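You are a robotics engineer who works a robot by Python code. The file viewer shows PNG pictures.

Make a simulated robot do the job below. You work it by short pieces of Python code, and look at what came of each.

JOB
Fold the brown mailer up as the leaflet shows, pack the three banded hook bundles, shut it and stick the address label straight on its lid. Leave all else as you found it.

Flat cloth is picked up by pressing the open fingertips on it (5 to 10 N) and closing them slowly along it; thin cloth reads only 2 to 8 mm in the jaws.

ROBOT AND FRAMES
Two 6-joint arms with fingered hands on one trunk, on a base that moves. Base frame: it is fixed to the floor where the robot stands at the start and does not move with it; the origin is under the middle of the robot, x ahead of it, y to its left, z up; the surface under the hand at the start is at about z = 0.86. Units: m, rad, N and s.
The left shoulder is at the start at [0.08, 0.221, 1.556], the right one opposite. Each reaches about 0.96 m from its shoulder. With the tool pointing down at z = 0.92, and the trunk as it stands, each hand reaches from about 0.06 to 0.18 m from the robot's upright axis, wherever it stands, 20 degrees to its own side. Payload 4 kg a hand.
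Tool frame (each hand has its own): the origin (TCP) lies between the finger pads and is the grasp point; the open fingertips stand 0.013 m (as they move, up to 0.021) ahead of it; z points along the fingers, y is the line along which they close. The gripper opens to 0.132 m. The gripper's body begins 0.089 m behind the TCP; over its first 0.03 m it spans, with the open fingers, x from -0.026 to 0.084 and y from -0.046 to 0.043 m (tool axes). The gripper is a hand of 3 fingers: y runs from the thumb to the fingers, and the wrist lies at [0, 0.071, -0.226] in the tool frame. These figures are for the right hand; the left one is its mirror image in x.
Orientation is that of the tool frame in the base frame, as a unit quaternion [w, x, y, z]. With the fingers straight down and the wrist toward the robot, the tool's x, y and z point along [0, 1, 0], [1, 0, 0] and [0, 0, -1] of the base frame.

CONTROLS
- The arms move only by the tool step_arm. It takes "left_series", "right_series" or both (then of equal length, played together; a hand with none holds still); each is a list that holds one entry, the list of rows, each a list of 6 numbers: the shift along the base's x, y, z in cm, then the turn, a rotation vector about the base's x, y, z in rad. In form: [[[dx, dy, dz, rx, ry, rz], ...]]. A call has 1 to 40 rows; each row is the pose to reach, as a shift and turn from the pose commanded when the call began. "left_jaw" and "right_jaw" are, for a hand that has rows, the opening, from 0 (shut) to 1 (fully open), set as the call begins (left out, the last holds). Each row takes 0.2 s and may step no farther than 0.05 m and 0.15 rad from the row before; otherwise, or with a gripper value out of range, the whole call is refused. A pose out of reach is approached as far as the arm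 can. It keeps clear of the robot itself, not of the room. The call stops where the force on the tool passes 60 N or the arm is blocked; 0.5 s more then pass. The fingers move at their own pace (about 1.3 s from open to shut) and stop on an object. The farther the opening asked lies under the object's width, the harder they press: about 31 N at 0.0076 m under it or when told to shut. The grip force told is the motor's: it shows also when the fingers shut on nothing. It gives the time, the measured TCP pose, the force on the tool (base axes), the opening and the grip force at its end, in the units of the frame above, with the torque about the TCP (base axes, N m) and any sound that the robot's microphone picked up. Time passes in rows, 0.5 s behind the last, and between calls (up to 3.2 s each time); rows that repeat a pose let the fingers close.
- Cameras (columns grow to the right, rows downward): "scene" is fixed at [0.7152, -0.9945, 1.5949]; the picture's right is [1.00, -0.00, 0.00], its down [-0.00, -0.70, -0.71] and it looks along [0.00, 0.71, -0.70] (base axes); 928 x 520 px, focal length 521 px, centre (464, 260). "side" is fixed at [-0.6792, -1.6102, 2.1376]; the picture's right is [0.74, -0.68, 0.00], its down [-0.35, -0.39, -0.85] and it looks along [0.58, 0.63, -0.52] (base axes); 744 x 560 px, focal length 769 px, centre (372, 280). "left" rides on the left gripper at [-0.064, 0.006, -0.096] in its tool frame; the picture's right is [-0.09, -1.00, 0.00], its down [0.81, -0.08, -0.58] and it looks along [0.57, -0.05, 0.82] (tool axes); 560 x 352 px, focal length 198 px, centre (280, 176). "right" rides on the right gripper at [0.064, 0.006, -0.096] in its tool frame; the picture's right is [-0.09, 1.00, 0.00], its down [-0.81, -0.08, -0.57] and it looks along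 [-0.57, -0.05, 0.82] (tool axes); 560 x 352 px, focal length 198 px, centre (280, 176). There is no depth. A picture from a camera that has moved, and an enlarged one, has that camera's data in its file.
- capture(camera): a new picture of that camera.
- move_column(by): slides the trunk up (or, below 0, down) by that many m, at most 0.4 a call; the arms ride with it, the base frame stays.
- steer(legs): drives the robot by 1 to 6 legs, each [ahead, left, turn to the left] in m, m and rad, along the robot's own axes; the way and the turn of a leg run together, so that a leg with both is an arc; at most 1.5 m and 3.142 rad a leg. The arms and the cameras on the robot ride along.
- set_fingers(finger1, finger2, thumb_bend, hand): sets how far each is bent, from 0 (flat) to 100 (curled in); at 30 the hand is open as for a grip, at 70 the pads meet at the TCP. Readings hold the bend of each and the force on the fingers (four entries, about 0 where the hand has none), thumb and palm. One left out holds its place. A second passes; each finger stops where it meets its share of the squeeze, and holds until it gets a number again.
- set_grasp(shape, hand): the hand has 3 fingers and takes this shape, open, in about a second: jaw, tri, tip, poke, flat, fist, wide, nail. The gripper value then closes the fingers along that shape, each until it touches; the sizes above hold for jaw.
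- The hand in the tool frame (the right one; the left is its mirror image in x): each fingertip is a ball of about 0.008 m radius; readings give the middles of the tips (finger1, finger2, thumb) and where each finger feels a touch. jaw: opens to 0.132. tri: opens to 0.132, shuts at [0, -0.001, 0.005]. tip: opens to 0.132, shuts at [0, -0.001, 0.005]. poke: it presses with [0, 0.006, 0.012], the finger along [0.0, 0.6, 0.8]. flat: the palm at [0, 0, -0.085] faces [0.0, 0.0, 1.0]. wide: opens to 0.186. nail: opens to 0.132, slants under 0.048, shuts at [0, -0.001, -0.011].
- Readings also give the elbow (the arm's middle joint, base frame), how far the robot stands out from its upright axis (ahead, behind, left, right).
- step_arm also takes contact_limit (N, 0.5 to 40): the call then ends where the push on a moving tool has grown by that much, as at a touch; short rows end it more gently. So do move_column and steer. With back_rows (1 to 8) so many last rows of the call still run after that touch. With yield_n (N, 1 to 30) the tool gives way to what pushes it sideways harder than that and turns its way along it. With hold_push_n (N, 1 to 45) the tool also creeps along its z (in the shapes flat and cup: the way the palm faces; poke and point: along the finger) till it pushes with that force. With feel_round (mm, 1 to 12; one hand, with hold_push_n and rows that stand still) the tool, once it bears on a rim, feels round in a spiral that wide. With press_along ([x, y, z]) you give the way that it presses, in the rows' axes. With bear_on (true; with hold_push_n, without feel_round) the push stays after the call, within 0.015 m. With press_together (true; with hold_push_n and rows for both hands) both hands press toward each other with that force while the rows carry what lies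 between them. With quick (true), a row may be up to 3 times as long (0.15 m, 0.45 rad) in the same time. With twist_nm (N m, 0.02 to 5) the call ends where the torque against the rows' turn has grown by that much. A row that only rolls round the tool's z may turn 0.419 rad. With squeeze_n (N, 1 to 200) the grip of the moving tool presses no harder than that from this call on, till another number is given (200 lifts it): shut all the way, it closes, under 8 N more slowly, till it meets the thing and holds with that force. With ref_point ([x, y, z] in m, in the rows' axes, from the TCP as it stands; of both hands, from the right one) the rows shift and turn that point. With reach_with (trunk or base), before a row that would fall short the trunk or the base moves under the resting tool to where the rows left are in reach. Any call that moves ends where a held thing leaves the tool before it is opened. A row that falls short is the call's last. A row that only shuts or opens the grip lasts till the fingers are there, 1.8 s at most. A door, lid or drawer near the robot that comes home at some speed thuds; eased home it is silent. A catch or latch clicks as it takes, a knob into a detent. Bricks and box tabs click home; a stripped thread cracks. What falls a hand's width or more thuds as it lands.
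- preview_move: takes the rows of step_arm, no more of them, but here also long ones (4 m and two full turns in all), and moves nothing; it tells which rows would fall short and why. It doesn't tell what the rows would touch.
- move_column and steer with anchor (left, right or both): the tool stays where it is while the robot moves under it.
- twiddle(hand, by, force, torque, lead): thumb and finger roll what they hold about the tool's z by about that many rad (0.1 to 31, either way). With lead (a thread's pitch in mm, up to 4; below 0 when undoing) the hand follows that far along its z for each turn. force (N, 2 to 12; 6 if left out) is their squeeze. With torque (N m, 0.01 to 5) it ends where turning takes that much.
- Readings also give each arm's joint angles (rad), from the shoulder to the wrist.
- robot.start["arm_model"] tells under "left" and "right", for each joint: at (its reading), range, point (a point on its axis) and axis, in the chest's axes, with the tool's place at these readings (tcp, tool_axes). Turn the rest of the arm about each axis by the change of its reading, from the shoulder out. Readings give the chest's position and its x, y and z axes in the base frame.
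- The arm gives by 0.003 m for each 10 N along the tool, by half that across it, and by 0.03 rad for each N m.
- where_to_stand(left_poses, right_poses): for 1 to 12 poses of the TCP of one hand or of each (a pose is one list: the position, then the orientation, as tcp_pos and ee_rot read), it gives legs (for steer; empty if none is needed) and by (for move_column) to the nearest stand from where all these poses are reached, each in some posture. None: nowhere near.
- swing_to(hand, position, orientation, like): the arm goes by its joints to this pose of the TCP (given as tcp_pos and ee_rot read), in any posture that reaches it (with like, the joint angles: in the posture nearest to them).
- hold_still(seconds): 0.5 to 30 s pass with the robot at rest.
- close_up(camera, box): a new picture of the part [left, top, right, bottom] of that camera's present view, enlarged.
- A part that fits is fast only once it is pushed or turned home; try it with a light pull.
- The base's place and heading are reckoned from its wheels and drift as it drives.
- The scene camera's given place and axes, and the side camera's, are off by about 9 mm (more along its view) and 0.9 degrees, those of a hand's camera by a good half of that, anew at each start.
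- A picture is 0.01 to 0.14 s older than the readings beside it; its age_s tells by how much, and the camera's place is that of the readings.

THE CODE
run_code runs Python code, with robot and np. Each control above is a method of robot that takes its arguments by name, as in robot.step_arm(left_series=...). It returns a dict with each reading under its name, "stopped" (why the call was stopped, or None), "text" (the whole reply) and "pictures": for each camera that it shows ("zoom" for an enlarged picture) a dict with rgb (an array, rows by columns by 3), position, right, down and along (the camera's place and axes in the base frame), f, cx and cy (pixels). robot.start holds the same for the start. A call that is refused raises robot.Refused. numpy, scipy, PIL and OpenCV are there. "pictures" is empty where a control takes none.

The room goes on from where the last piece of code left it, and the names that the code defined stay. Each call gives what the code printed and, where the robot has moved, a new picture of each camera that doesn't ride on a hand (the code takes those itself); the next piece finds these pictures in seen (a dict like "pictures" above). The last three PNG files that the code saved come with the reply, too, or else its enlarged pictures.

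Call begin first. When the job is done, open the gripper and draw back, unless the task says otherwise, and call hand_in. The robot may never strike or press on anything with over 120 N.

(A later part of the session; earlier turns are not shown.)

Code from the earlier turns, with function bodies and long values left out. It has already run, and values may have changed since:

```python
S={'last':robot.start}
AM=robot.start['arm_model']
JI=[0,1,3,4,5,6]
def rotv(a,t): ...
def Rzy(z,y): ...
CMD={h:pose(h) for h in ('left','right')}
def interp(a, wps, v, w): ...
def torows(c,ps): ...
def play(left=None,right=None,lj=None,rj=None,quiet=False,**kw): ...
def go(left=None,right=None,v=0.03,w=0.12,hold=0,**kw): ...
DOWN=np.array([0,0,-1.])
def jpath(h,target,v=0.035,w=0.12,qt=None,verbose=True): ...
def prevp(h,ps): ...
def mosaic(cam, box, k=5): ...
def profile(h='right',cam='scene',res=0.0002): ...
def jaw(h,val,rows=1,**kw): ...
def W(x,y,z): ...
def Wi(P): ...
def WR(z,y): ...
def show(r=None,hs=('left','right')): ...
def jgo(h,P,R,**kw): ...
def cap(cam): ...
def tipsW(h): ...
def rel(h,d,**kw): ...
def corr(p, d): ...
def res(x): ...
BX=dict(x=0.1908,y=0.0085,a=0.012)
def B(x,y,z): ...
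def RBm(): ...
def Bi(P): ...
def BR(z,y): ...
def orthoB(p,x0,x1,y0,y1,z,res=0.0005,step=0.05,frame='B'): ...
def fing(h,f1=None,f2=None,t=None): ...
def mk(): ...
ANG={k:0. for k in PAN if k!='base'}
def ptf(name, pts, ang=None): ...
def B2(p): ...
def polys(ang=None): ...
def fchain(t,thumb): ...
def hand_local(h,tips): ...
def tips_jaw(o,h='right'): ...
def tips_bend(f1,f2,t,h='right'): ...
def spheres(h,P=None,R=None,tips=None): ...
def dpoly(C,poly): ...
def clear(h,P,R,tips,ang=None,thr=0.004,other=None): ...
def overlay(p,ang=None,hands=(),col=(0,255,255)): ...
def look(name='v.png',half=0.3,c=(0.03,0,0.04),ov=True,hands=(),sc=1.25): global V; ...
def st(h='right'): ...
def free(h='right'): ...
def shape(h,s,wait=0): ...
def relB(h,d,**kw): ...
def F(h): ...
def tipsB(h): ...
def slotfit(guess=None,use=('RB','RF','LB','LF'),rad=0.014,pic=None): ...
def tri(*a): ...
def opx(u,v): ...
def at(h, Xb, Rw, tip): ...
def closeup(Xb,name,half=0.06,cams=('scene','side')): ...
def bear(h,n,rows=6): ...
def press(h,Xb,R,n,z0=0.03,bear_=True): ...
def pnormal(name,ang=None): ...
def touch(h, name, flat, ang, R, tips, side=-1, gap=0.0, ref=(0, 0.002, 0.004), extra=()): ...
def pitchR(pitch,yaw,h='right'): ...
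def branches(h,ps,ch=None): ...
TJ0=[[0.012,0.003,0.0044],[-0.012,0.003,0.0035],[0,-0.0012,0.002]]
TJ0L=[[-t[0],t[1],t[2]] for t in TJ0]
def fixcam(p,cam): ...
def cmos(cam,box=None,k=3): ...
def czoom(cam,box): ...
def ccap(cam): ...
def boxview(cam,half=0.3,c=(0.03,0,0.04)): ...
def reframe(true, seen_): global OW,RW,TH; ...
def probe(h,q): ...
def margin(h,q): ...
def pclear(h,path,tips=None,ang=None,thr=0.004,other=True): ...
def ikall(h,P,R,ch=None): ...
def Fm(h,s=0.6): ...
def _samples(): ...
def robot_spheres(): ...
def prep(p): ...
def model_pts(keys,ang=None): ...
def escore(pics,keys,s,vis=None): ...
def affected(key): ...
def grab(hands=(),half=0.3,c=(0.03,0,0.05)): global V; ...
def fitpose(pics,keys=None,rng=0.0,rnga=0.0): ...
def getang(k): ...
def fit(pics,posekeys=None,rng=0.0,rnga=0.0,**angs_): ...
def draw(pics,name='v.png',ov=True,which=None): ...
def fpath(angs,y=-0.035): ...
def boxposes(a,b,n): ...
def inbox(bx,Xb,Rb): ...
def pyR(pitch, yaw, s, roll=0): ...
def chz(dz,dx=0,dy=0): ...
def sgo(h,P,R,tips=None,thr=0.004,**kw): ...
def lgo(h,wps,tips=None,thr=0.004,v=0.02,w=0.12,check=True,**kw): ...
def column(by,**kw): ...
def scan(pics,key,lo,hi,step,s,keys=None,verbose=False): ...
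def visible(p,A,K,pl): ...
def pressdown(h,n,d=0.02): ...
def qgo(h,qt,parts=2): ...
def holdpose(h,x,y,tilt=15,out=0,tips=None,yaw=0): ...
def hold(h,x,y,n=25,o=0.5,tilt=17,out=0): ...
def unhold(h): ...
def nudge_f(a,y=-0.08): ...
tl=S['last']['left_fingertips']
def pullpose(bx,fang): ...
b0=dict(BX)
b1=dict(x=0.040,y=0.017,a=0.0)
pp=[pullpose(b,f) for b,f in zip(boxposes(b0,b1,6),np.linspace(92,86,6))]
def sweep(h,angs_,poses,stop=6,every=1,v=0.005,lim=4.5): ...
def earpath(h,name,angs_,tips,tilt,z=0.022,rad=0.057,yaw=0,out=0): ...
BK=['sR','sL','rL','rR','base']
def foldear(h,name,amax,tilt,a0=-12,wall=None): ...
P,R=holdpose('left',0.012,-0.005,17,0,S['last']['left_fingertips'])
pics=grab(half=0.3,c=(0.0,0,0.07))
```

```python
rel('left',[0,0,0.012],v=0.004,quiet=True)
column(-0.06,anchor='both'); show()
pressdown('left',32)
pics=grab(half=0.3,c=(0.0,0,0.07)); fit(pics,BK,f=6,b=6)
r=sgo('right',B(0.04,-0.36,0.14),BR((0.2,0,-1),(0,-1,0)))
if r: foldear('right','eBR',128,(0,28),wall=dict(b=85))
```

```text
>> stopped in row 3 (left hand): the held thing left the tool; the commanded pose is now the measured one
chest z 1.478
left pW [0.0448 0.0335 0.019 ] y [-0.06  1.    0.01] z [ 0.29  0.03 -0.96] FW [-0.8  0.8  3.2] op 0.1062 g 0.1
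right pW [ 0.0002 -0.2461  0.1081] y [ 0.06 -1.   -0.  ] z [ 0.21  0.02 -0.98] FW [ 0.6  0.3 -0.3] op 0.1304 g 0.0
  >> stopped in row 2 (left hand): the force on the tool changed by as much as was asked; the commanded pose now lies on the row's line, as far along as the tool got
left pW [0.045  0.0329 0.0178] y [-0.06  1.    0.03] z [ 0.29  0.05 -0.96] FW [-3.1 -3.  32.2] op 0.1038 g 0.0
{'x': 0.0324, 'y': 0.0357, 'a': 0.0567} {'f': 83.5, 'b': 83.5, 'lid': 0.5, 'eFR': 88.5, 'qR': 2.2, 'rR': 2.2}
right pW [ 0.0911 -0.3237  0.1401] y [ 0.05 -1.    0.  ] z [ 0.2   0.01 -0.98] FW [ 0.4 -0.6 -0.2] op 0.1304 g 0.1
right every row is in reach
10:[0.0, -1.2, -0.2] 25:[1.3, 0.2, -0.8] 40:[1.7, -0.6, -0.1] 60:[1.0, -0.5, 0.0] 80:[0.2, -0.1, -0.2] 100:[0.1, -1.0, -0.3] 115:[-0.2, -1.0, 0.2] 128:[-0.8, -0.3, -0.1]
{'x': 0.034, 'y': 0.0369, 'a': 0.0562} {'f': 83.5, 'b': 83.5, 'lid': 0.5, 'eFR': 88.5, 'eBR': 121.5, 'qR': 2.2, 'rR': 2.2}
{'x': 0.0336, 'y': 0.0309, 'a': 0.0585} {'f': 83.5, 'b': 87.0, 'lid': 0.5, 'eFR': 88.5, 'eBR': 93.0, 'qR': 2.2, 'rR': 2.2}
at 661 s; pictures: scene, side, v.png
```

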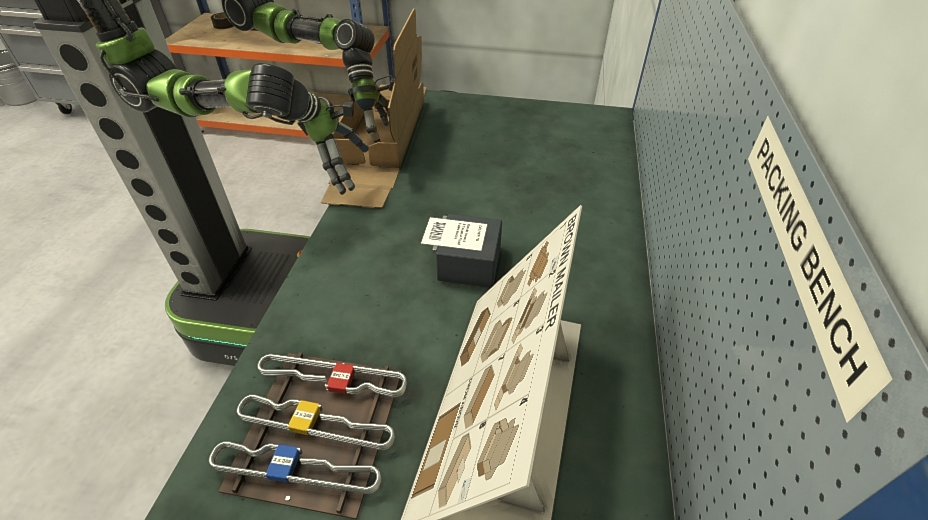

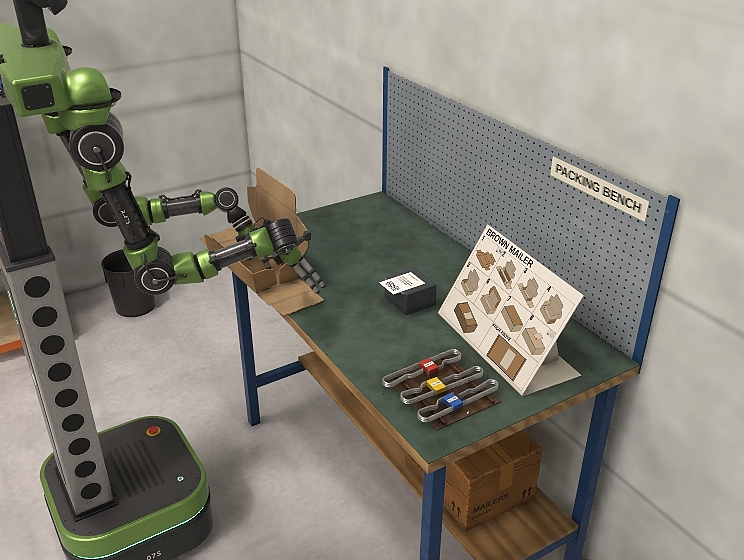

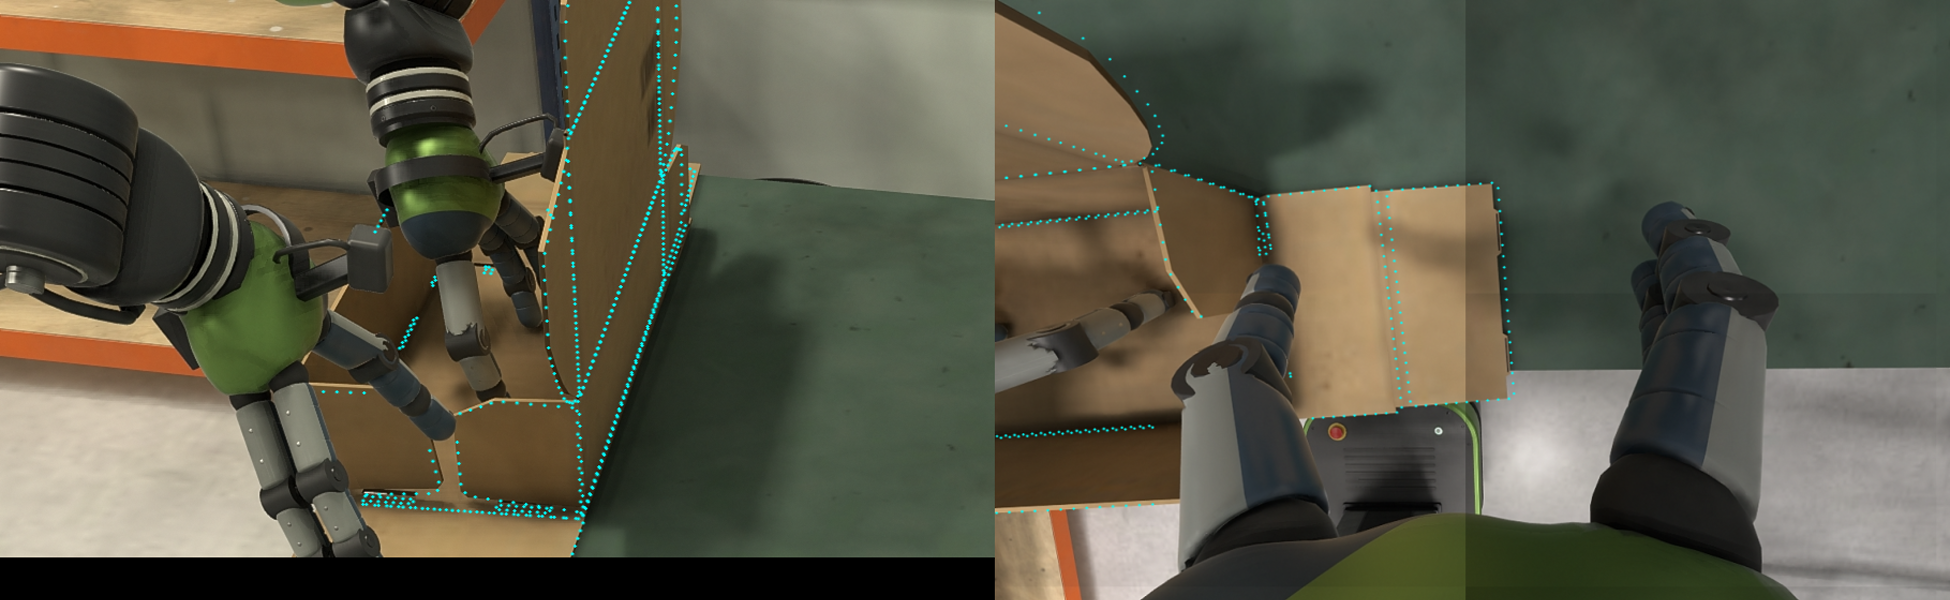

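```python
BX.update(x=0.0328,y=0.036,a=0.0567); ANG['eBR']=88
unhold('left'); sgo('left',B(-0.04,0.3,0.17),BR((0.35,0,-1),(0,1,0)),quiet=True)
sgo('right',B(-0.03,-0.12,0.16),BR((0.35,0,-1),(0,-1,0)),quiet=True)
hold('right',0.012,0.005,32,0.8)
jaw('left',1.0)
BK=['sR','sL','rL','rR','base','f','b','lid','dR','tuck']
pics=grab(('left',),half=0.3,c=(0.0,0,0.07)); fit(pics,BK,f=6,b=6,eBR=10,eFR=10,eFL=8,eBL=8)
foldear('left','eFL',129,(15,12))
```

```text
>> stopped in row 5 (right hand): the force on the tool changed by as much as was asked; the commanded pose now lies on the row's line, as far along as the tool got
right pW [0.0435 0.0436 0.0178] y [ 0.05 -1.    0.02] z [ 0.3  -0.01 -0.96] FW [-4.8  2.1 31.9] op 0.1051 g 0.1
{'x': 0.0341, 'y': 0.0362, 'a': 0.0499} {'f': 84.0, 'b': 87.0, 'lid': 0.5, 'eFL': -1.0, 'eBL': -1.5, 'eFR': 88.0, 'eBR': 87.5, 'qR': 2.2, 'rR': 2.2}
left every row is in reach
10:[-2.1, -0.7, 0.6] 25:[-1.6, 0.7, -1.1] 40:[-1.2, 0.8, -0.1] 60:[-0.8, 1.1, -0.3] 80:[-0.4, 0.6, 0.3] 100:[0.3, 0.7, -0.1] 115:[-0.4, 1.9, 0.1] 129:[0.3, 1.0, -0.2]
{'x': 0.0337, 'y': 0.0369, 'a': 0.0515} {'f': 84.0, 'b': 87.0, 'lid': 0.5, 'eFL': 129.0, 'eBL': -1.5, 'eFR': 88.0, 'eBR': 87.5, 'qR': 2.2, 'rR': 2.2}
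{'x': 0.0336, 'y': 0.0365, 'a': 0.0526} {'f': 85.0, 'b': 87.0, 'lid': 0.5, 'eFL': 85.5, 'eBL': -1.5, 'eFR': 88.0, 'eBR': 87.5, 'qR': 2.2, 'rR': 2.2}
at 698 s; pictures: scene, side, v.png
```

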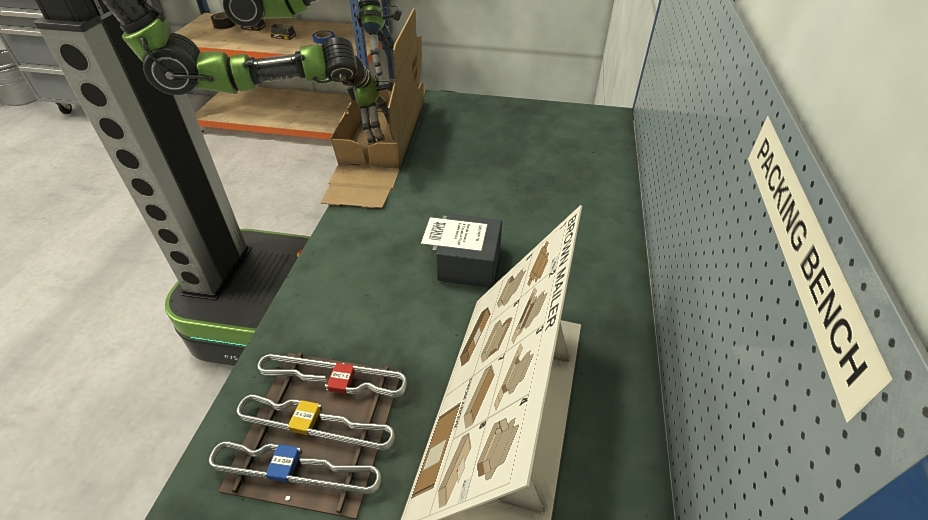

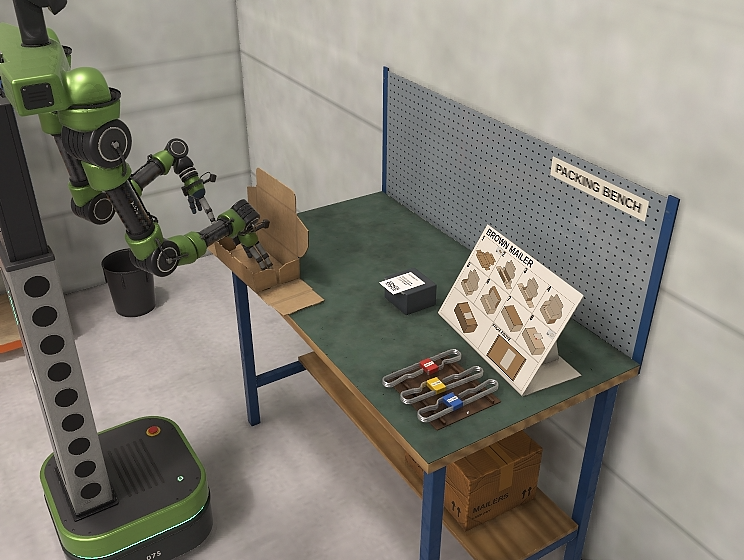

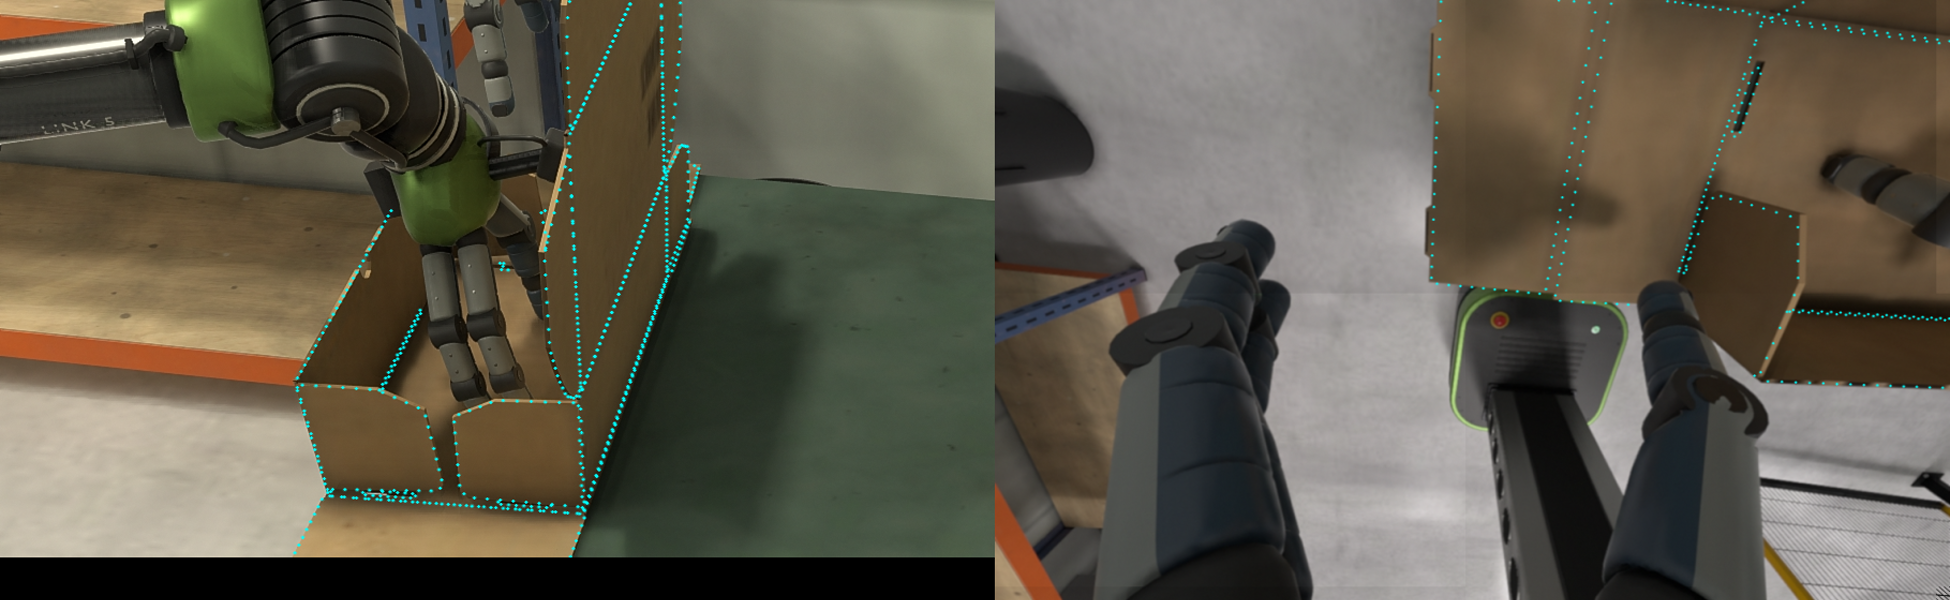

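```python
import inspect
names=[k for k,v in globals().items() if callable(v) and getattr(v,'__module__',None) in ('__main__',None,__name__) and hasattr(v,'__code__')]
print(BX,ANG)
st('left');st('right')
```

```text
save (p, name, scale=1)
zoom (cam, box)
ray (p, u, v)
hit (p, u, v, z)
proj (p, X)
q2R (q)
R2q (R)
upd (r)
pose (h)
show (r=None, hs=('left', 'right'))
rotv (a, t)
chest (r=None)
fk (h, q, ch=None, full=False)
ik1 (h, P, R, q0, ch=None, iters=60, clip=False)
margin (h, q)
ikall (h, P, R, ch=None)
Rzy (z, y)
ortho (p, x0, x1, y0, y1, z, res=0.0005)
grid (im, x0, x1, y0, y1, res, step=0.05)
sync (h=None)
notes (r)
interp (a, wps, v, w)
torows (c, ps)
play (left=None, right=None, lj=None, rj=None, quiet=False, **kw)
go (left=None, right=None, v=0.03, w=0.12, hold=0, **kw)
chk (h, ps, ch=None, q0=None)
prev (h, wps, v=0.03, w=0.12)
trace (h, wps, v=0.03, w=0.12, every=1)
jpath (h, target, v=0.035, w=0.12, qt=None, verbose=True)
prevp (h, ps)
mosaic (cam, box, k=5)
profile (h='right', cam='scene', res=0.0002)
jaw (h, val, rows=1, **kw)
W (x, y, z)
Wi (P)
WR (z, y)
jgo (h, P, R, **kw)
cap (cam)
tipsW (h)
rel (h, d, **kw)
corr (p, d)
res (x)
cmos (cam, box=None, k=3)
czoom (cam, box)
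ccap (cam)
B (x, y, z)
RBm ()
Bi (P)
BR (z, y)
orthoB (p, x0, x1, y0, y1, z, res=0.0005, step=0.05, frame='B')
fing (h, f1=None, f2=None, t=None)
mk ()
ptf (name, pts, ang=None)
B2 (p)
polys (ang=None)
fchain (t, thumb)
hand_local (h, tips)
tips_jaw (o, h='right')
tips_bend (f1, f2, t, h='right')
spheres (h, P=None, R=None, tips=None)
dpoly (C, poly)
clear (h, P, R, tips, ang=None, thr=0.004, other=None)
overlay (p, ang=None, hands=(), col=(0, 255, 255))
boxview (cam, half=0.3, c=(0.03, 0, 0.04))
look (name='v.png', half=0.3, c=(0.03, 0, 0.04), ov=True, hands=(), sc=1.15)
st (h='right')
free (h='right')
shape (h, s, wait=0)
relB (h, d, **kw)
F (h)
tipsB (h)
slotfit (guess=None, use=('RB', 'RF', 'LB', 'LF'), rad=0.014, pic=None)
tri (*a)
opx (u, v)
at (h, Xb, Rw, tip)
closeup (Xb, name, half=0.06, cams=('scene', 'side'))
bear (h, n, rows=6)
press (h, Xb, R, n, z0=0.03, bear_=True)
pnormal (name, ang=None)
touch (h, name, flat, ang, R, tips, side=-1, gap=0.0, ref=(0, 0.002, 0.004), extra=())
pitchR (pitch, yaw, h='right')
branches (h, ps, ch=None)
fpath (angs, y=-0.035)
_corr (p, d)
fixcam (p, cam)
reframe (true, seen_)
probe (h, q)
pclear (h, path, tips=None, ang=None, thr=0.004, other=True)
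Fm (h, s=0.6)
sweep (h, angs_, poses, stop=6, every=1, v=0.005, lim=4.5)
_samples ()
robot_spheres ()
prep (p)
model_pts (keys, ang=None)
visible (p, A, K, pl)
escore (pics, keys, s, vis=None)
affected (key)
grab (hands=(), half=0.3, c=(0.03, 0, 0.05))
scan (pics, key, lo, hi, step, s, keys=None, verbose=False)
fitpose (pics, keys=None, rng=0.0, rnga=0.0)
getang (k)
fit (pics, posekeys=None, rng=0.0, rnga=0.0, **angs_)
draw (pics, name='v.png', ov=True, which=None)
boxposes (a, b, n)
inbox (bx, Xb, Rb)
pyR (pitch, yaw, s, roll=0)
bpath (angs)
chz (dz, dx=0, dy=0)
sgo (h, P, R, tips=None, thr=0.004, **kw)
lgo (h, wps, tips=None, thr=0.004, v=0.02, w=0.12, check=True, **kw)
column (by, **kw)
_visible (p, A, K, pl)
pressdown (h, n, d=0.02)
qgo (h, qt, parts=2)
holdpose (h, x, y, tilt=15, out=0, tips=None, yaw=0)
hold (h, x, y, n=25, o=0.5, tilt=17, out=0)
unhold (h)
nudge_f (a, y=-0.08)
earpath (h, name, angs_, tips, tilt, z=0.022, rad=0.057, yaw=0, out=0)
pullpose (bx, fang)
{'x': 0.03363293642794037, 'y': 0.03648213162326884, 'a': 0.05261236929940407} {'f': 85.0, 'b': 87.0, 'lid': 0.5, 'tuck': 0.0, 'eFL': 85.5, 'eBL': -1.5, 'sL': 0.0, 'qL': 0.0, 'rL': 0.0, 'dL': 0.0, 'eFR': 88.0, 'eBR': 87.5, 'sR': 0.0, 'qR': 2.25, 'rR': 2.25, 'dR': 0.0}
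[[-0.0124, 0.0741, 0.0047], [0.0115, 0.0739, 0.0054], [0.0006, -0.0752, 0.0032]] [30.0, 30.0, 30.0] [0.0, 0.0, 0.0, 0.1, 0.0, 0.0] 0.0 None
[[0.0124, 0.0604, 0.0069], [-0.0124, 0.0641, 0.0031], [0.0, -0.0624, 0.0045]] [39.0, 36.0, 38.0] [0.1, 20.6, 0.0, 0.0, 10.0, 0.0] 0.8 [None, [-0.016, 0.0682, 0.012], [-0.0048, -0.069, 0.0123]]
at 698 s; pictures: none, as the robot has not moved
```

```python
show()
r=sgo('left',B(0.04,0.36,0.14),BR((0.2,0,-1),(0,1,0)))
if r is not None: print(foldear('left','eBL',128,(0,28)))
```

```text
left pW [-0.0238  0.3105  0.0868] y [-0.05  1.   -0.03] z [ 0.21 -0.02 -0.98] FW [-0.1  0.6 -0.4] op 0.132 g 0.0
right pW [0.0434 0.0433 0.0176] y [ 0.05 -1.    0.02] z [ 0.3  -0.   -0.95] FW [-3.6  0.9 30.2] op 0.1036 g 0.8
left pW [0.0564 0.3992 0.1275] y [-0.05  1.   -0.02] z [ 0.19 -0.01 -0.98] FW [-0.1 -0.8 -0.8] op 0.132 g 0.0
left every row is in reach
10:[2.9, 0.3, 1.5] 25:[2.5, 0.3, 2.4] 40:[1.4, 1.3, 0.2] 60:[0.7, 0.1, -0.3] 80:[0.3, 0.6, 0.6] 100:[-0.5, 0.9, 0.1] 115:[0.4, 0.6, -0.2] 128:[-1.1, 0.9, 0.6]
{'x': 0.0326, 'y': 0.0365, 'a': 0.0483} {'f': 85.0, 'b': 87.0, 'lid': 0.5, 'eFL': 85.5, 'eBL': 128.0, 'eFR': 88.0, 'eBR': 87.5, 'qR': 2.2, 'rR': 2.2}
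{'x': 0.0327, 'y': 0.0362, 'a': 0.0482} {'f': 85.0, 'b': 87.5, 'lid': 0.5, 'eFL': 85.5, 'eBL': 85.0, 'eFR': 88.0, 'eBR': 87.5, 'qR': 2.2, 'rR': 2.2}
True
at 719 s; pictures: scene, side, v.png
```

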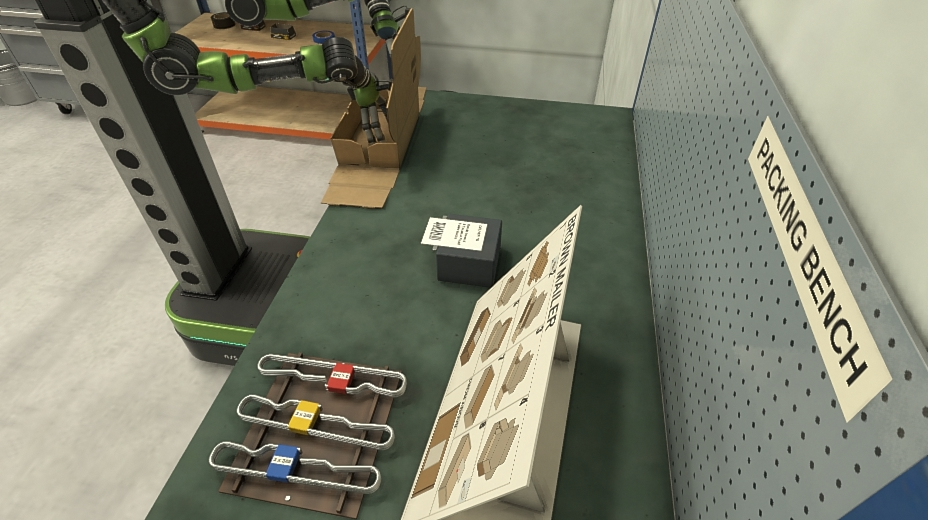

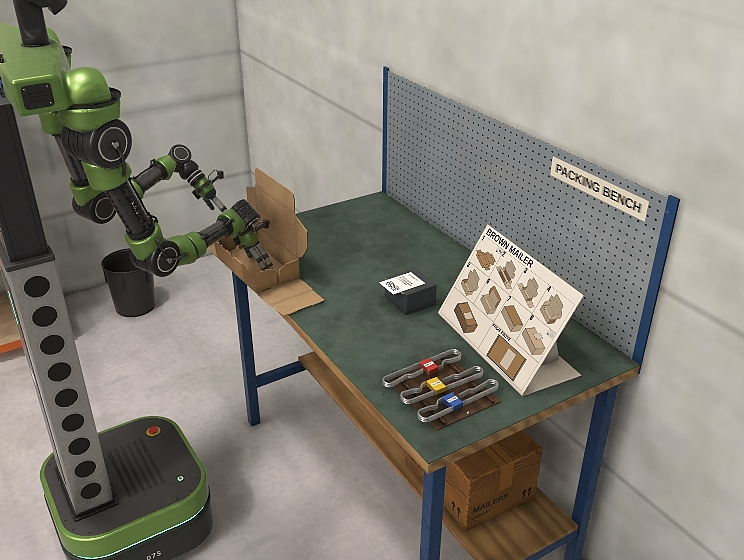

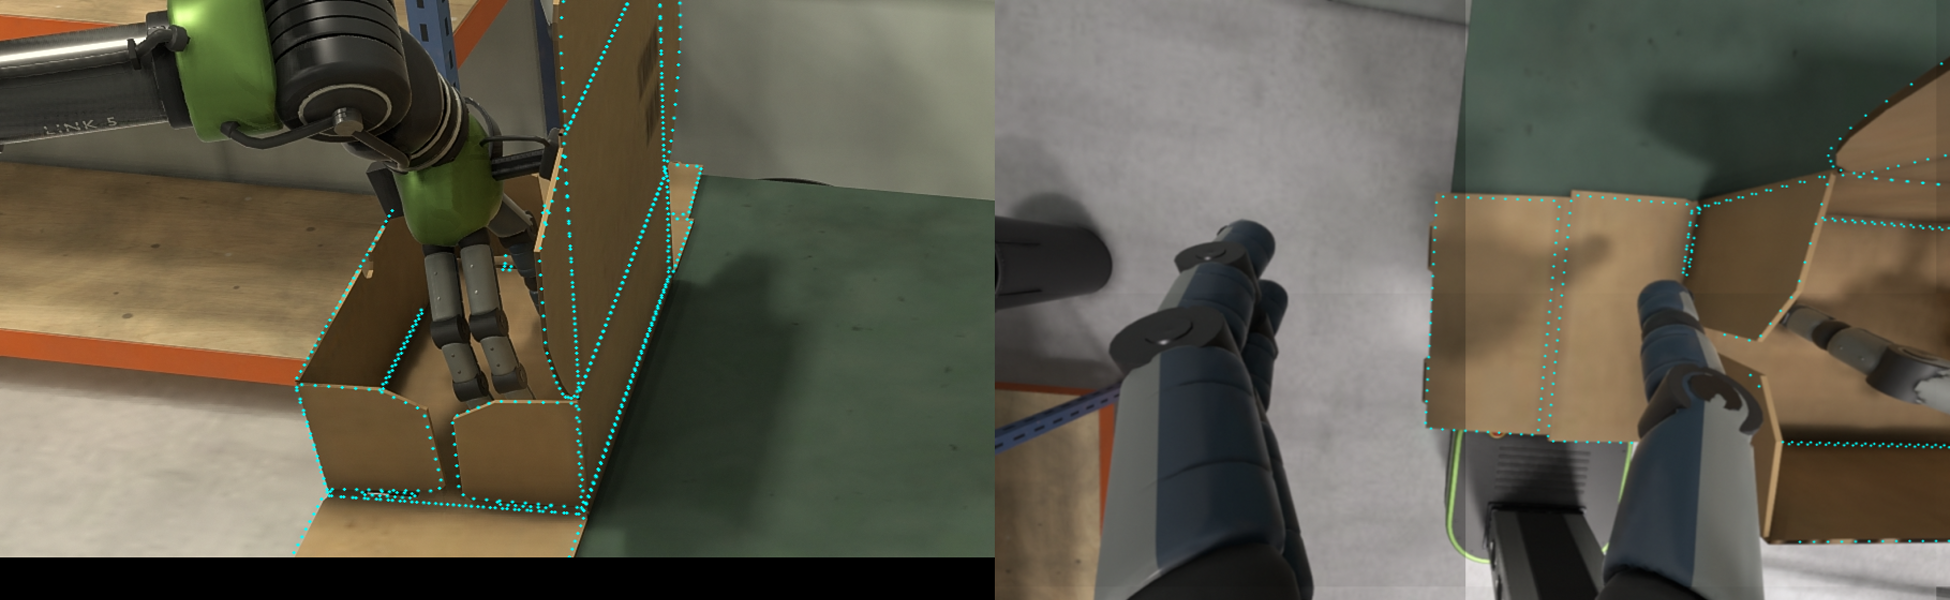

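```python
np.set_printoptions(precision=4,suppress=True,linewidth=160)
def sidepath(h,angs_,pitch=15,yaw=0,x=-0.06,s_=0.06):
    n='L' if h=='left' else 'R'; sg=1 if h=='left' else -1; tj=TJ0L if h=='left' else TJ0; out=[]
    for a in angs_:
        R=pitchR(pitch,-sg*np.interp(a,[0,90],[0,yaw]),h)
        out.append((touch(h,'s'+n,(x,sg*(0.14+s_)),{'s'+n:a},R,tj,extra=('q'+n,'r'+n)),R))
    return out
SA=[-8,0,15,30,45,60,75,84,90]
for pitch,yaw in ((15,0),(15,15),(20,20),(10,20)):
    sp=sidepath('left',SA,pitch,yaw); print(pitch,yaw)
    for a,p in zip(SA,sp): print('  ',a,Bi(p[0]),clear('left',*p,TJ0L,{'sL':a},0.004,spheres('right')))
    branches('left',sp)
print(np.array(S['last']['left_joint angles'])[JI])
```

```text
15 0
   -8 [-0.0639  0.1933 -0.0348] {'sL': ('f1b', 0.2), 'qL': ('f1b', 0.0), 'rL': ('f1b', 0.8)}
   0 [-0.0639  0.198  -0.024 ] {'sL': ('f1b', 1.2), 'qL': ('f1b', 0.1), 'rL': ('f1b', 0.2)}
   15 [-0.0639  0.2015 -0.0025] {'sL': ('thb', 0.0), 'qL': ('f1b', 1.0), 'rL': ('f1b', 0.8)}
   30 [-0.0639  0.2028  0.0102] {'sL': ('thb', 0.0)}
   45 [-0.0639  0.2013  0.0241] {'sL': ('thb', 0.1)}
   60 [-0.0639  0.1957  0.0385] {'sL': ('thb', 0.1)}
   75 [-0.0639  0.1852  0.052 ] {'sL': ('thb', 0.1)}
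   84 [-0.0639  0.1765  0.0588] {'f': ('thb', 3.6), 'eFL': ('thb', 3.6), 'sL': ('thb', 0.1)}
   90 [-0.0639  0.1698  0.0625] {'f': ('thb', -1.4), 'eFL': ('thb', -1.4), 'sL': ('thb', 0.1)}
  start [ 0.25 -0.3   1.27  1.79 -0.92 -0.44] end [ 0.12 -0.46  1.71  1.61 -0.77 -0.08] margin -0.09 bad []
  start [ 0.25 -0.3   1.27 -1.36  0.92  2.71] end [ 0.12 -0.46  1.71 -1.53  0.77  3.06] margin -0.09 bad []
15 15
   -8 [-0.0639  0.1933 -0.0348] {'sL': ('f1b', 0.2), 'qL': ('f1b', 0.0), 'rL': ('f1b', 0.8)}
   0 [-0.0639  0.198  -0.024 ] {'sL': ('f1b', 1.2), 'qL': ('f1b', 0.1), 'rL': ('f1b', 0.2)}
   15 [-0.0639  0.2014 -0.0018] {'sL': ('thb', 0.1), 'qL': ('f1b', 0.5), 'rL': ('f1b', 0.2)}
   30 [-0.064   0.2022  0.012 ] {'sL': ('thb', 0.0)}
   45 [-0.0641  0.1989  0.027 ] {'sL': ('thb', 0.1)}
   60 [-0.0642  0.1907  0.0418] {'sL': ('thb', 0.1)}
   75 [-0.0642  0.1774  0.0543] {'sL': ('thc', 0.0)}
   84 [-0.0642  0.168   0.0598] {'sL': ('thc', 0.0)}
   90 [-0.0642  0.1611  0.0625] {'f': ('thb', -0.4), 'eFL': ('thb', -0.4), 'sL': ('thc', 0.0)}
  start [ 0.25 -0.3   1.27  1.79 -0.92 -0.44] end [ 0.33 -0.38  1.65  1.46 -1.22 -0.07] margin -0.01 bad []
  start [ 0.25 -0.3   1.27 -1.36  0.92  2.71] end [ 0.33 -0.38  1.65 -1.68  1.22  3.08] margin -0.07 bad []
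20 20
   -8 [-0.0638  0.193  -0.0368] {'sL': ('f1b', 0.1), 'qL': ('f1b', 0.4), 'rL': ('f1b', 0.5)}
   0 [-0.0638  0.198  -0.0252] {'sL': ('f1b', 1.4), 'qL': ('f1b', 0.1), 'rL': ('f1b', 0.1)}
   15 [-0.0639  0.202  -0.0033] {'sL': ('thb', 0.1), 'qL': ('f1b', 1.3), 'rL': ('f1b', 0.8)}
   30 [-0.064   0.203   0.0111] {'sL': ('thb', 0.0)}
   45 [-0.064   0.1994  0.027 ] {'sL': ('thb', 0.1)}
   60 [-0.0641  0.1903  0.0425] {'sL': ('thb', 0.0)}
   75 [-0.0642  0.1767  0.0549] {'sL': ('thc', 0.0)}
   84 [-0.0642  0.1667  0.0603] {'sL': ('thc', 0.0)}
   90 [-0.0642  0.1595  0.0629] {'f': ('thb', 0.1), 'eFL': ('thb', 0.1), 'sL': ('thc', 0.0)}
  start [ 0.24 -0.32  1.35  1.67 -0.89 -0.26] end [ 0.36 -0.34  1.69  1.34 -1.34  0.06] margin 0.02 bad []
  start [ 0.25 -0.32  1.35 -1.48  0.89  2.88] end [ 0.36 -0.34  1.69 -1.8   1.34  3.2 ] margin -0.2 bad []
10 20
   -8 [-0.0639  0.1936 -0.0336] {'sL': ('f1b', 0.1), 'qL': ('f1b', 0.2), 'rL': ('f1b', 0.9)}
   0 [-0.0639  0.198  -0.0226] {'sL': ('f1b', 0.9), 'qL': ('f1b', 0.1), 'rL': ('f1b', 0.2)}
   15 [-0.064   0.2015 -0.0022] {'sL': ('f1c', 0.0), 'qL': ('f1c', 1.5), 'rL': ('f1b', 1.9)}
   30 [-0.0641  0.2009  0.0141] {'sL': ('thb', 0.0)}
   45 [-0.0642  0.1969  0.0289] {'sL': ('thc', 0.1)}
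   60 [-0.0643  0.1884  0.0429] {'sL': ('thc', 0.0)}
   75 [-0.0643  0.1755  0.0546] {'sL': ('thc', 0.0)}
   84 [-0.0644  0.1659  0.0597] {'sL': ('thc', 0.0)}
   90 [-0.0644  0.159   0.0622] {'f': ('thb', 0.6), 'eFL': ('thb', 0.6), 'sL': ('thc', 0.0)}
  start [ 0.26 -0.28  1.18  1.9  -0.98 -0.61] end [ 0.38 -0.33  1.56  1.5  -1.36 -0.2 ] margin 0.04 bad []
  start [ 0.26 -0.28  1.18 -1.25  0.98  2.54] end [ 0.39 -0.33  1.56 -1.64  1.36  2.94] margin 0.04 bad []
[ 0.382  0.051  1.733  0.836 -1.602  1.161]
at 719 s; pictures: none, as the robot has not moved
```

```python
print(lgo('left',(B(-0.10,0.30,0.16),None),quiet=True) is not None)
jaw('left',0,rows=2); st('left')
tl0=S['last']['left_fingertips']
R=pitchR(40,-15,'left'); fp=[(touch('left','f',(-0.0762-0.058,0.085),dict(f=x),R,TJ0L,ref=TJ0L[0]),R) for x in (65,80,86,91.5)]
print([Bi(p[0]) for p in fp]); branches('left',fp)
r=sgo('left',fp[0][0]+RBm()@[-0.02,0.03,0.06],R)
if r is not None:
    r=lgo('left',fp[0],quiet=True)
if r is not None:
    sweep('left',[80,86,91.5],fp[1:],stop=7,lim=6)
    pics=grab(('left',),half=0.3,c=(0,0,0.07)); fit(pics,BK,f=10)
    go(left=fp[:1],v=0.006,quiet=True)
    pics=grab(('left',),half=0.3,c=(0,0,0.07)); fit(pics,BK,f=10,b=6,eFL=10,eFR=10); draw(pics,which=[0,2])
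```

```text
True
[[-0.0121, 0.0002, 0.0033], [0.0116, -0.0002, 0.0033], [-0.0003, 0.0023, 0.0]] [73.0, 73.0, 74.0] [0.0, 0.0, 0.0, 0.0, 0.0, 0.1] 30.7 None
[array([-0.1209,  0.085 ,  0.0437]), array([-0.1072,  0.085 ,  0.0506]), array([-0.1013,  0.085 ,  0.0523]), array([-0.0957,  0.085 ,  0.0534])]
no IK
at 728 s; pictures: scene, side
```

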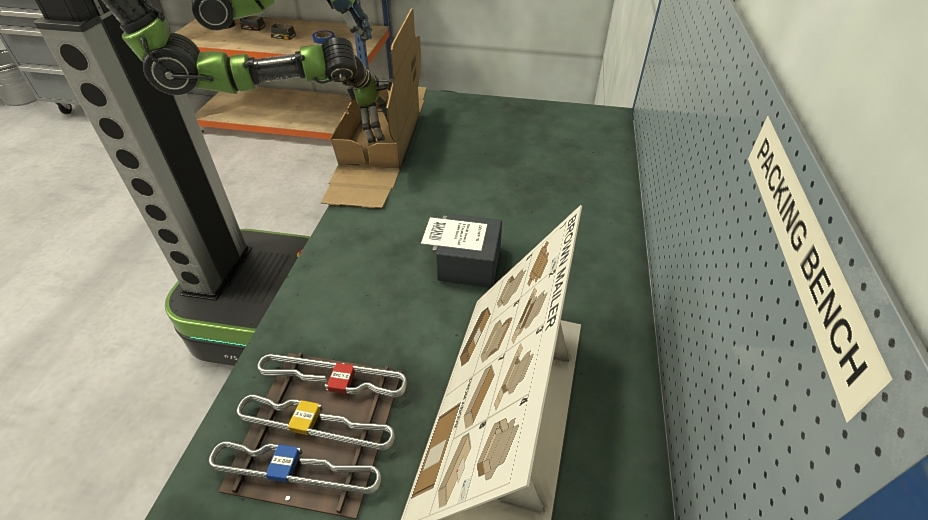

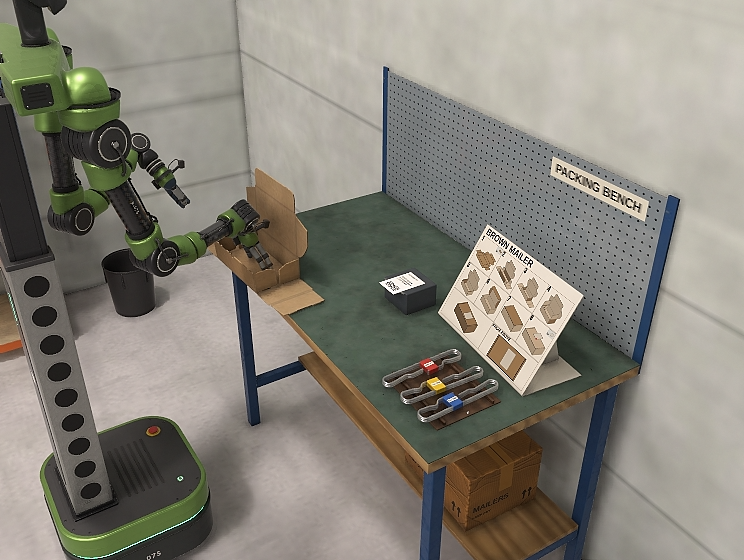

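```python
for pitch,yaw in ((40,-30),(40,-45),(55,-30),(55,-45),(65,-20),(25,-40),(70,0)):
    R=pitchR(pitch,yaw,'left'); fp=[(touch('left','f',(-0.0762-0.058,0.10),dict(f=x),R,TJ0L,ref=TJ0L[0]),R) for x in (68,80,86,91.5)]
    print(pitch,yaw,clear('left',*fp[-1],tl0,dict(f=91.5),0.004,spheres('right'))); branches('left',fp)
print(AM['left'] if 'AM' in globals() else robot.start['arm_model']['left'])
```

```text
40 -30 {'f': ('f1b', 1.4)}
  start [ 0.15 -0.39  1.87  1.06 -1.43  0.47] end [ 0.14 -0.33  1.85  1.05 -1.44  0.52] margin -0.02 bad []
  start [ 0.15 -0.39  1.87 -2.08  1.43 -2.67] end [ 0.14 -0.33  1.85 -2.09  1.44 -2.62] margin -0.02 bad []
40 -45 {'f': ('f1b', 1.9)}
  start [ 0.24 -0.28  1.78  1.03 -1.74  0.32] end [ 0.22 -0.22  1.76  1.04 -1.75  0.37] margin 0.09 bad []
  start [ 0.24 -0.28  1.78 -2.11  1.74 -2.82] end [ 0.22 -0.22  1.76 -2.1   1.75 -2.78] margin 0.09 bad []
55 -30 {'f': ('f1b', 1.3)}
  start [ 0.06 -0.32  1.94  0.89 -1.55  0.83] end [ 0.05 -0.25  1.91  0.89 -1.58  0.86] margin 0.05 bad []
  start [ 0.06 -0.32  1.94 -2.25  1.55 -2.32] end [ 0.06 -0.25  1.91 -2.25  1.58 -2.28] margin 0.05 bad []
55 -45 {'f': ('f1b', 1.8)}
  start [ 0.12 -0.24  1.87  0.88 -1.81  0.63] end [ 0.11 -0.16  1.84  0.89 -1.83  0.67] margin 0.13 bad []
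  start [ 0.12 -0.24  1.87 -2.26  1.81 -2.52] end [ 0.11 -0.16  1.84 -2.25  1.83 -2.47] margin 0.13 bad []
65 -20 {'f': ('f1b', 0.9)}
  start [-0.05 -0.29  1.98  0.78 -1.5   1.18] end [-0.04 -0.21  1.95  0.78 -1.54  1.21] margin 0.08 bad []
  start [-0.05 -0.29  1.98 -2.36  1.5  -1.96] end [-0.04 -0.21  1.95 -2.36  1.54 -1.94] margin 0.08 bad []
25 -40 {'f': ('f1b', 1.8)}
  start [ 0.31 -0.33  1.66  1.22 -1.62  0.03] end [ 0.28 -0.27  1.65  1.22 -1.61  0.08] margin 0.04 bad []
70 0 {'f': ('f1c', 0.4)}
  start [-0.17 -0.29  2.01  0.64 -1.29  1.62] end [-0.16 -0.23  1.98  0.64 -1.32  1.63] margin 0.08 bad []
  start [-0.17 -0.29  2.01 -2.51  1.29 -1.52] end [-0.16 -0.23  1.98 -2.51  1.32 -1.51] margin 0.08 bad []
{'at': [-0.00908, 0.94963, 0.0, 0.26477, 0.00611, -1.91044, 0.00908], 'range': [[-1.8675, 1.8675], [-1.15192, 2.16421], [0.0, 0.0], [0.03491, 2.56563], [-2.86234, 2.86234], [-2.00713, 2.00713], [-3.00197, 3.00197]], 'point': [[0.0738, 0.2217, 0.1039], [0.0742, 0.2216, 0.0003], [0.1659, 0.2208, -0.0648], [0.4019, 0.2186, -0.1859], [0.4915, 0.2177, -0.2593], [0.7098, 0.2157, -0.3396], [0.6651, 0.2157, -0.3935]], 'axis': [[-0.0037, 0.0005, 1.0], [-0.0091, -1.0, 0.0005], [0.0, 0.0, 0.0], [-0.0091, -1.0, 0.0005], [-0.9384, 0.0087, 0.3454], [-0.0069, -1.0, 0.0062], [0.6383, 0.0003, 0.7698]], 'slides': [False, False, False, False, False, False, False], 'tcp': [0.6404, 0.2156, -0.5656], 'tool_axes': [[0.0, 1.0, -0.0005], [1.0, 0.0, 0.0058], [0.0058, -0.0005, -1.0]]}
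at 728 s; pictures: none, as the robot has not moved
```

```python
R=pitchR(65,-20,'left'); fp=[(touch('left','f',(-0.0762-0.056,0.10),dict(f=x),R,tl0,ref=tl0[0]),R) for x in (72,80,86,91.5)]
print([Bi(p[0]) for p in fp])
r=sgo('left',fp[0][0]+RBm()@[0,0.03,0.05],R)
if r is not None:
    r=lgo('left',fp[0],quiet=True)
if r is not None:
    sweep('left',[80,86,91.5],fp[1:],stop=7,lim=6)
    pics=grab(('left',),half=0.3,c=(0,0,0.07)); fit(pics,BK,f=10)
    go(left=fp[:1],v=0.006,quiet=True)
    pics=grab(('left',),half=0.3,c=(0,0,0.07)); fit(pics,BK,f=10,b=6,eFL=10,eFR=10); draw(pics,which=[0,2])
```

```text
[array([-0.1198,  0.104 ,  0.0479]), array([-0.1105,  0.104 ,  0.0523]), array([-0.1036,  0.104 ,  0.0544]), array([-0.0972,  0.104 ,  0.0556])]
left pW [-0.0929  0.1666  0.0833] y [ 0.3   0.95 -0.02] z [ 0.39 -0.15 -0.91] FW [-0.9  0.1  0. ] op 0.0 g 30.9
80:[0.9, -0.1, 0.6] 86:[0.8, 0.3, -0.1] 91.5:[-0.6, -0.4, -0.4]
{'x': 0.0334, 'y': 0.0362, 'a': 0.0488} {'f': 90.0, 'b': 87.5, 'lid': 0.5, 'eFL': 85.5, 'eBL': 85.0, 'eFR': 88.0, 'eBR': 87.5, 'qR': 2.2, 'rR': 2.2}
{'x': 0.0335, 'y': 0.0366, 'a': 0.0496} {'f': 91.0, 'b': 88.0, 'lid': 0.5, 'eFL': 86.0, 'eBL': 85.0, 'eFR': 89.0, 'eBR': 87.5, 'qR': 2.2, 'rR': 2.2}
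at 736 s; pictures: scene, side, v.png
```

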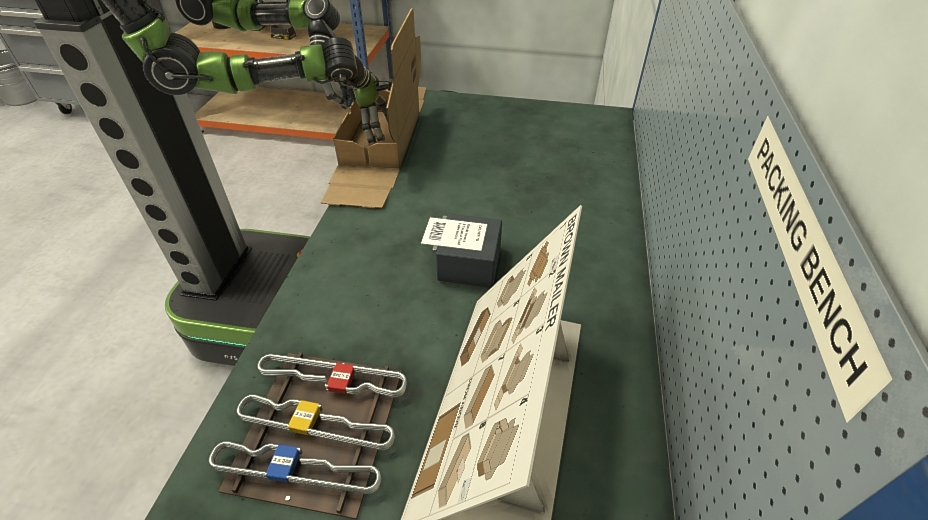

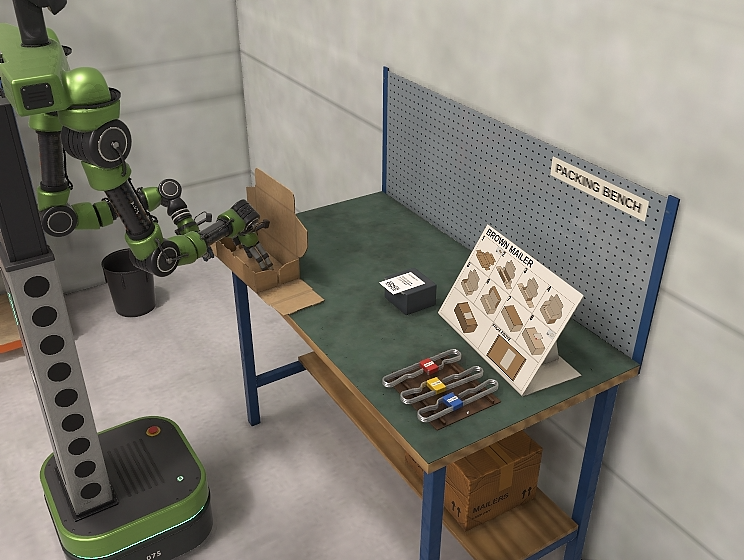

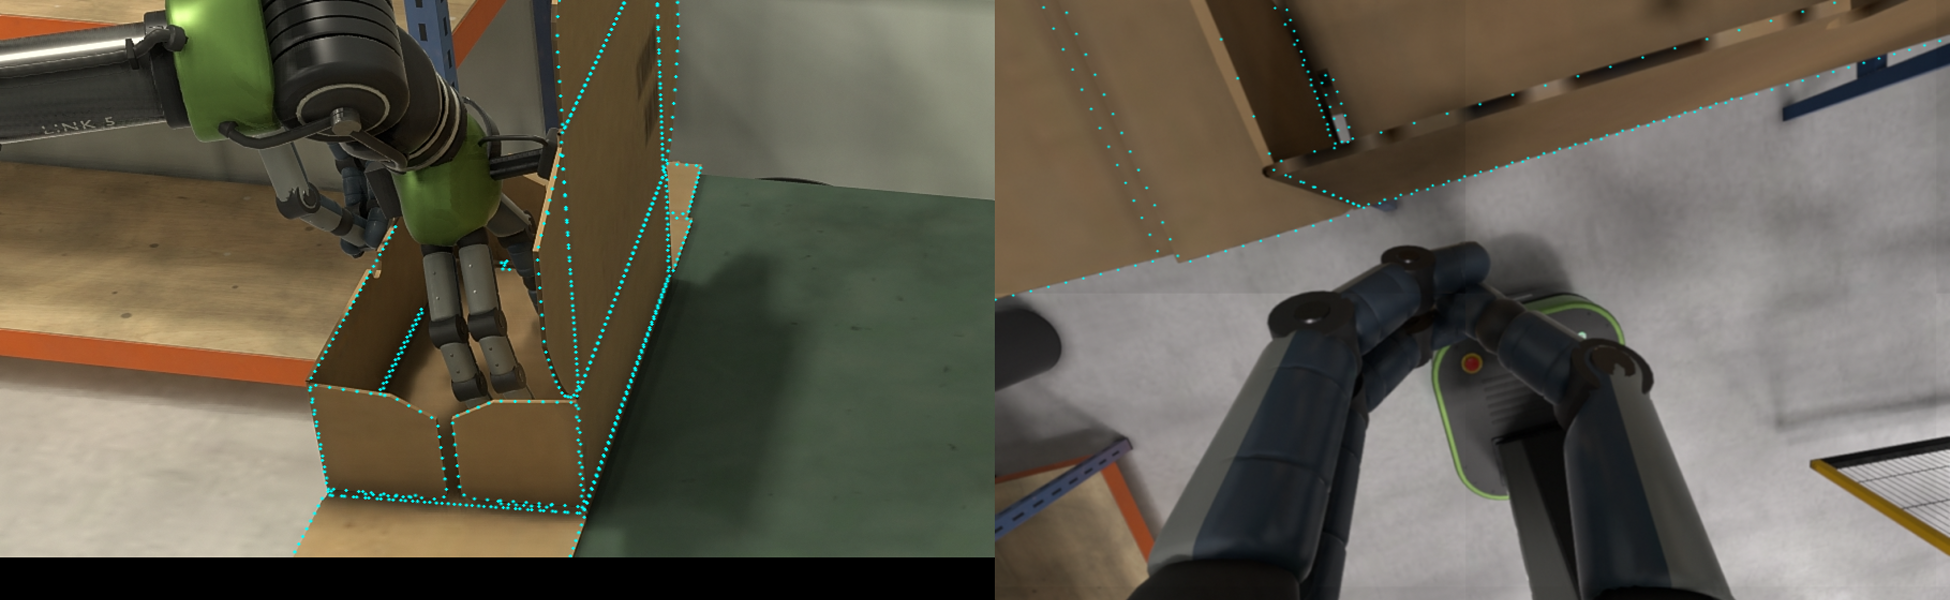

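```python
R=pitchR(80,-10,'left'); ANG['f']=90.5
fp=[(touch('left','f',(-0.0762-0.068,0.095),dict(f=x),R,tl0,side=1,ref=tl0[1]),R) for x in (96,91,88.3)]
print([Bi(p[0]) for p in fp]); print([clear('left',*p,tl0,dict(f=a),0.004,spheres('right')) for p,a in zip(fp,(90.5,90.5,88.3))])
r=lgo('left',[(CMD['left'][0]+[0,0,0.06],None),(fp[0][0]+[0,0,0.04],R),fp[0]],thr=0.002,quiet=True)
if r is not None:
    sweep('left',[91,88.3],fp[1:],stop=7,lim=6,v=0.003)
    go(left=[fp[0],(fp[0][0]+[0,0,0.04],R)],v=0.008,quiet=True)
    pics=grab(('left',),half=0.3,c=(0,0,0.07)); fit(pics,BK,f=10,b=6,eFL=10,eFR=10); draw(pics,which=[0,2])
```

```text
[array([-0.0484,  0.0933,  0.0733]), array([-0.0547,  0.0933,  0.0746]), array([-0.058 ,  0.0933,  0.075 ])]
[{'other': ('tha', 'palm', 13.2)}, {'f': ('f2c', 0.6), 'other': ('tha', 'palm', 17.8)}, {'f': ('f2c', 0.1)}]
CLEAR [(6, {'other': ('tha', 'wrist', 18.8)}), (7, {'other': ('tha', 'palm', 12.6)}), (8, {'other': ('tha', 'palm', 13.2)})]
at 736 s; pictures: none, as the robot has not moved
```

```python
R=RBm()@rotv([1,0,0],-np.radians(15))@RBm().T@pitchR(82,0,'left'); print(RBm().T@R[:,2])
fp=[(touch('left','f',(-0.0762-0.068,0.105),dict(f=x),R,tl0,side=1,ref=tl0[1]),R) for x in (96,91,88.3)]
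print([Bi(p[0]) for p in fp]); print([clear('left',*p,tl0,dict(f=a),0.004,spheres('right')) for p,a in zip(fp,(90.5,90.5,88.3))])
r=lgo('left',[(CMD['left'][0]+RBm()@[0,0.01,0.06],None),(fp[0][0]+[0,0,0.04],R),fp[0]],thr=0.002,quiet=True)
if r is not None:
    sweep('left',[91,88.3],fp[1:],stop=7,lim=6,v=0.003)
    go(left=[fp[0],(fp[0][0]+[0,0,0.04],R)],v=0.008,quiet=True)
    pics=grab(('left',),half=0.3,c=(0,0,0.07)); fit(pics,BK,f=10,b=6,eFL=10,eFR=10); draw(pics,which=[0,2])
```

```text
[ 0.1392 -0.2563 -0.9565]
[array([-0.0453,  0.1065,  0.0725]), array([-0.052 ,  0.1065,  0.0739]), array([-0.0556,  0.1065,  0.0745])]
[{'eFL': ('f2b', 1.4)}, {'f': ('f2b', 0.7), 'eFL': ('f2b', 1.7)}, {'f': ('f2b', 0.1), 'eFL': ('f2b', 1.8)}]
CLEAR [(10, {'eFL': ('f2b', 1.4)})]
at 736 s; pictures: none, as the robot has not moved
```

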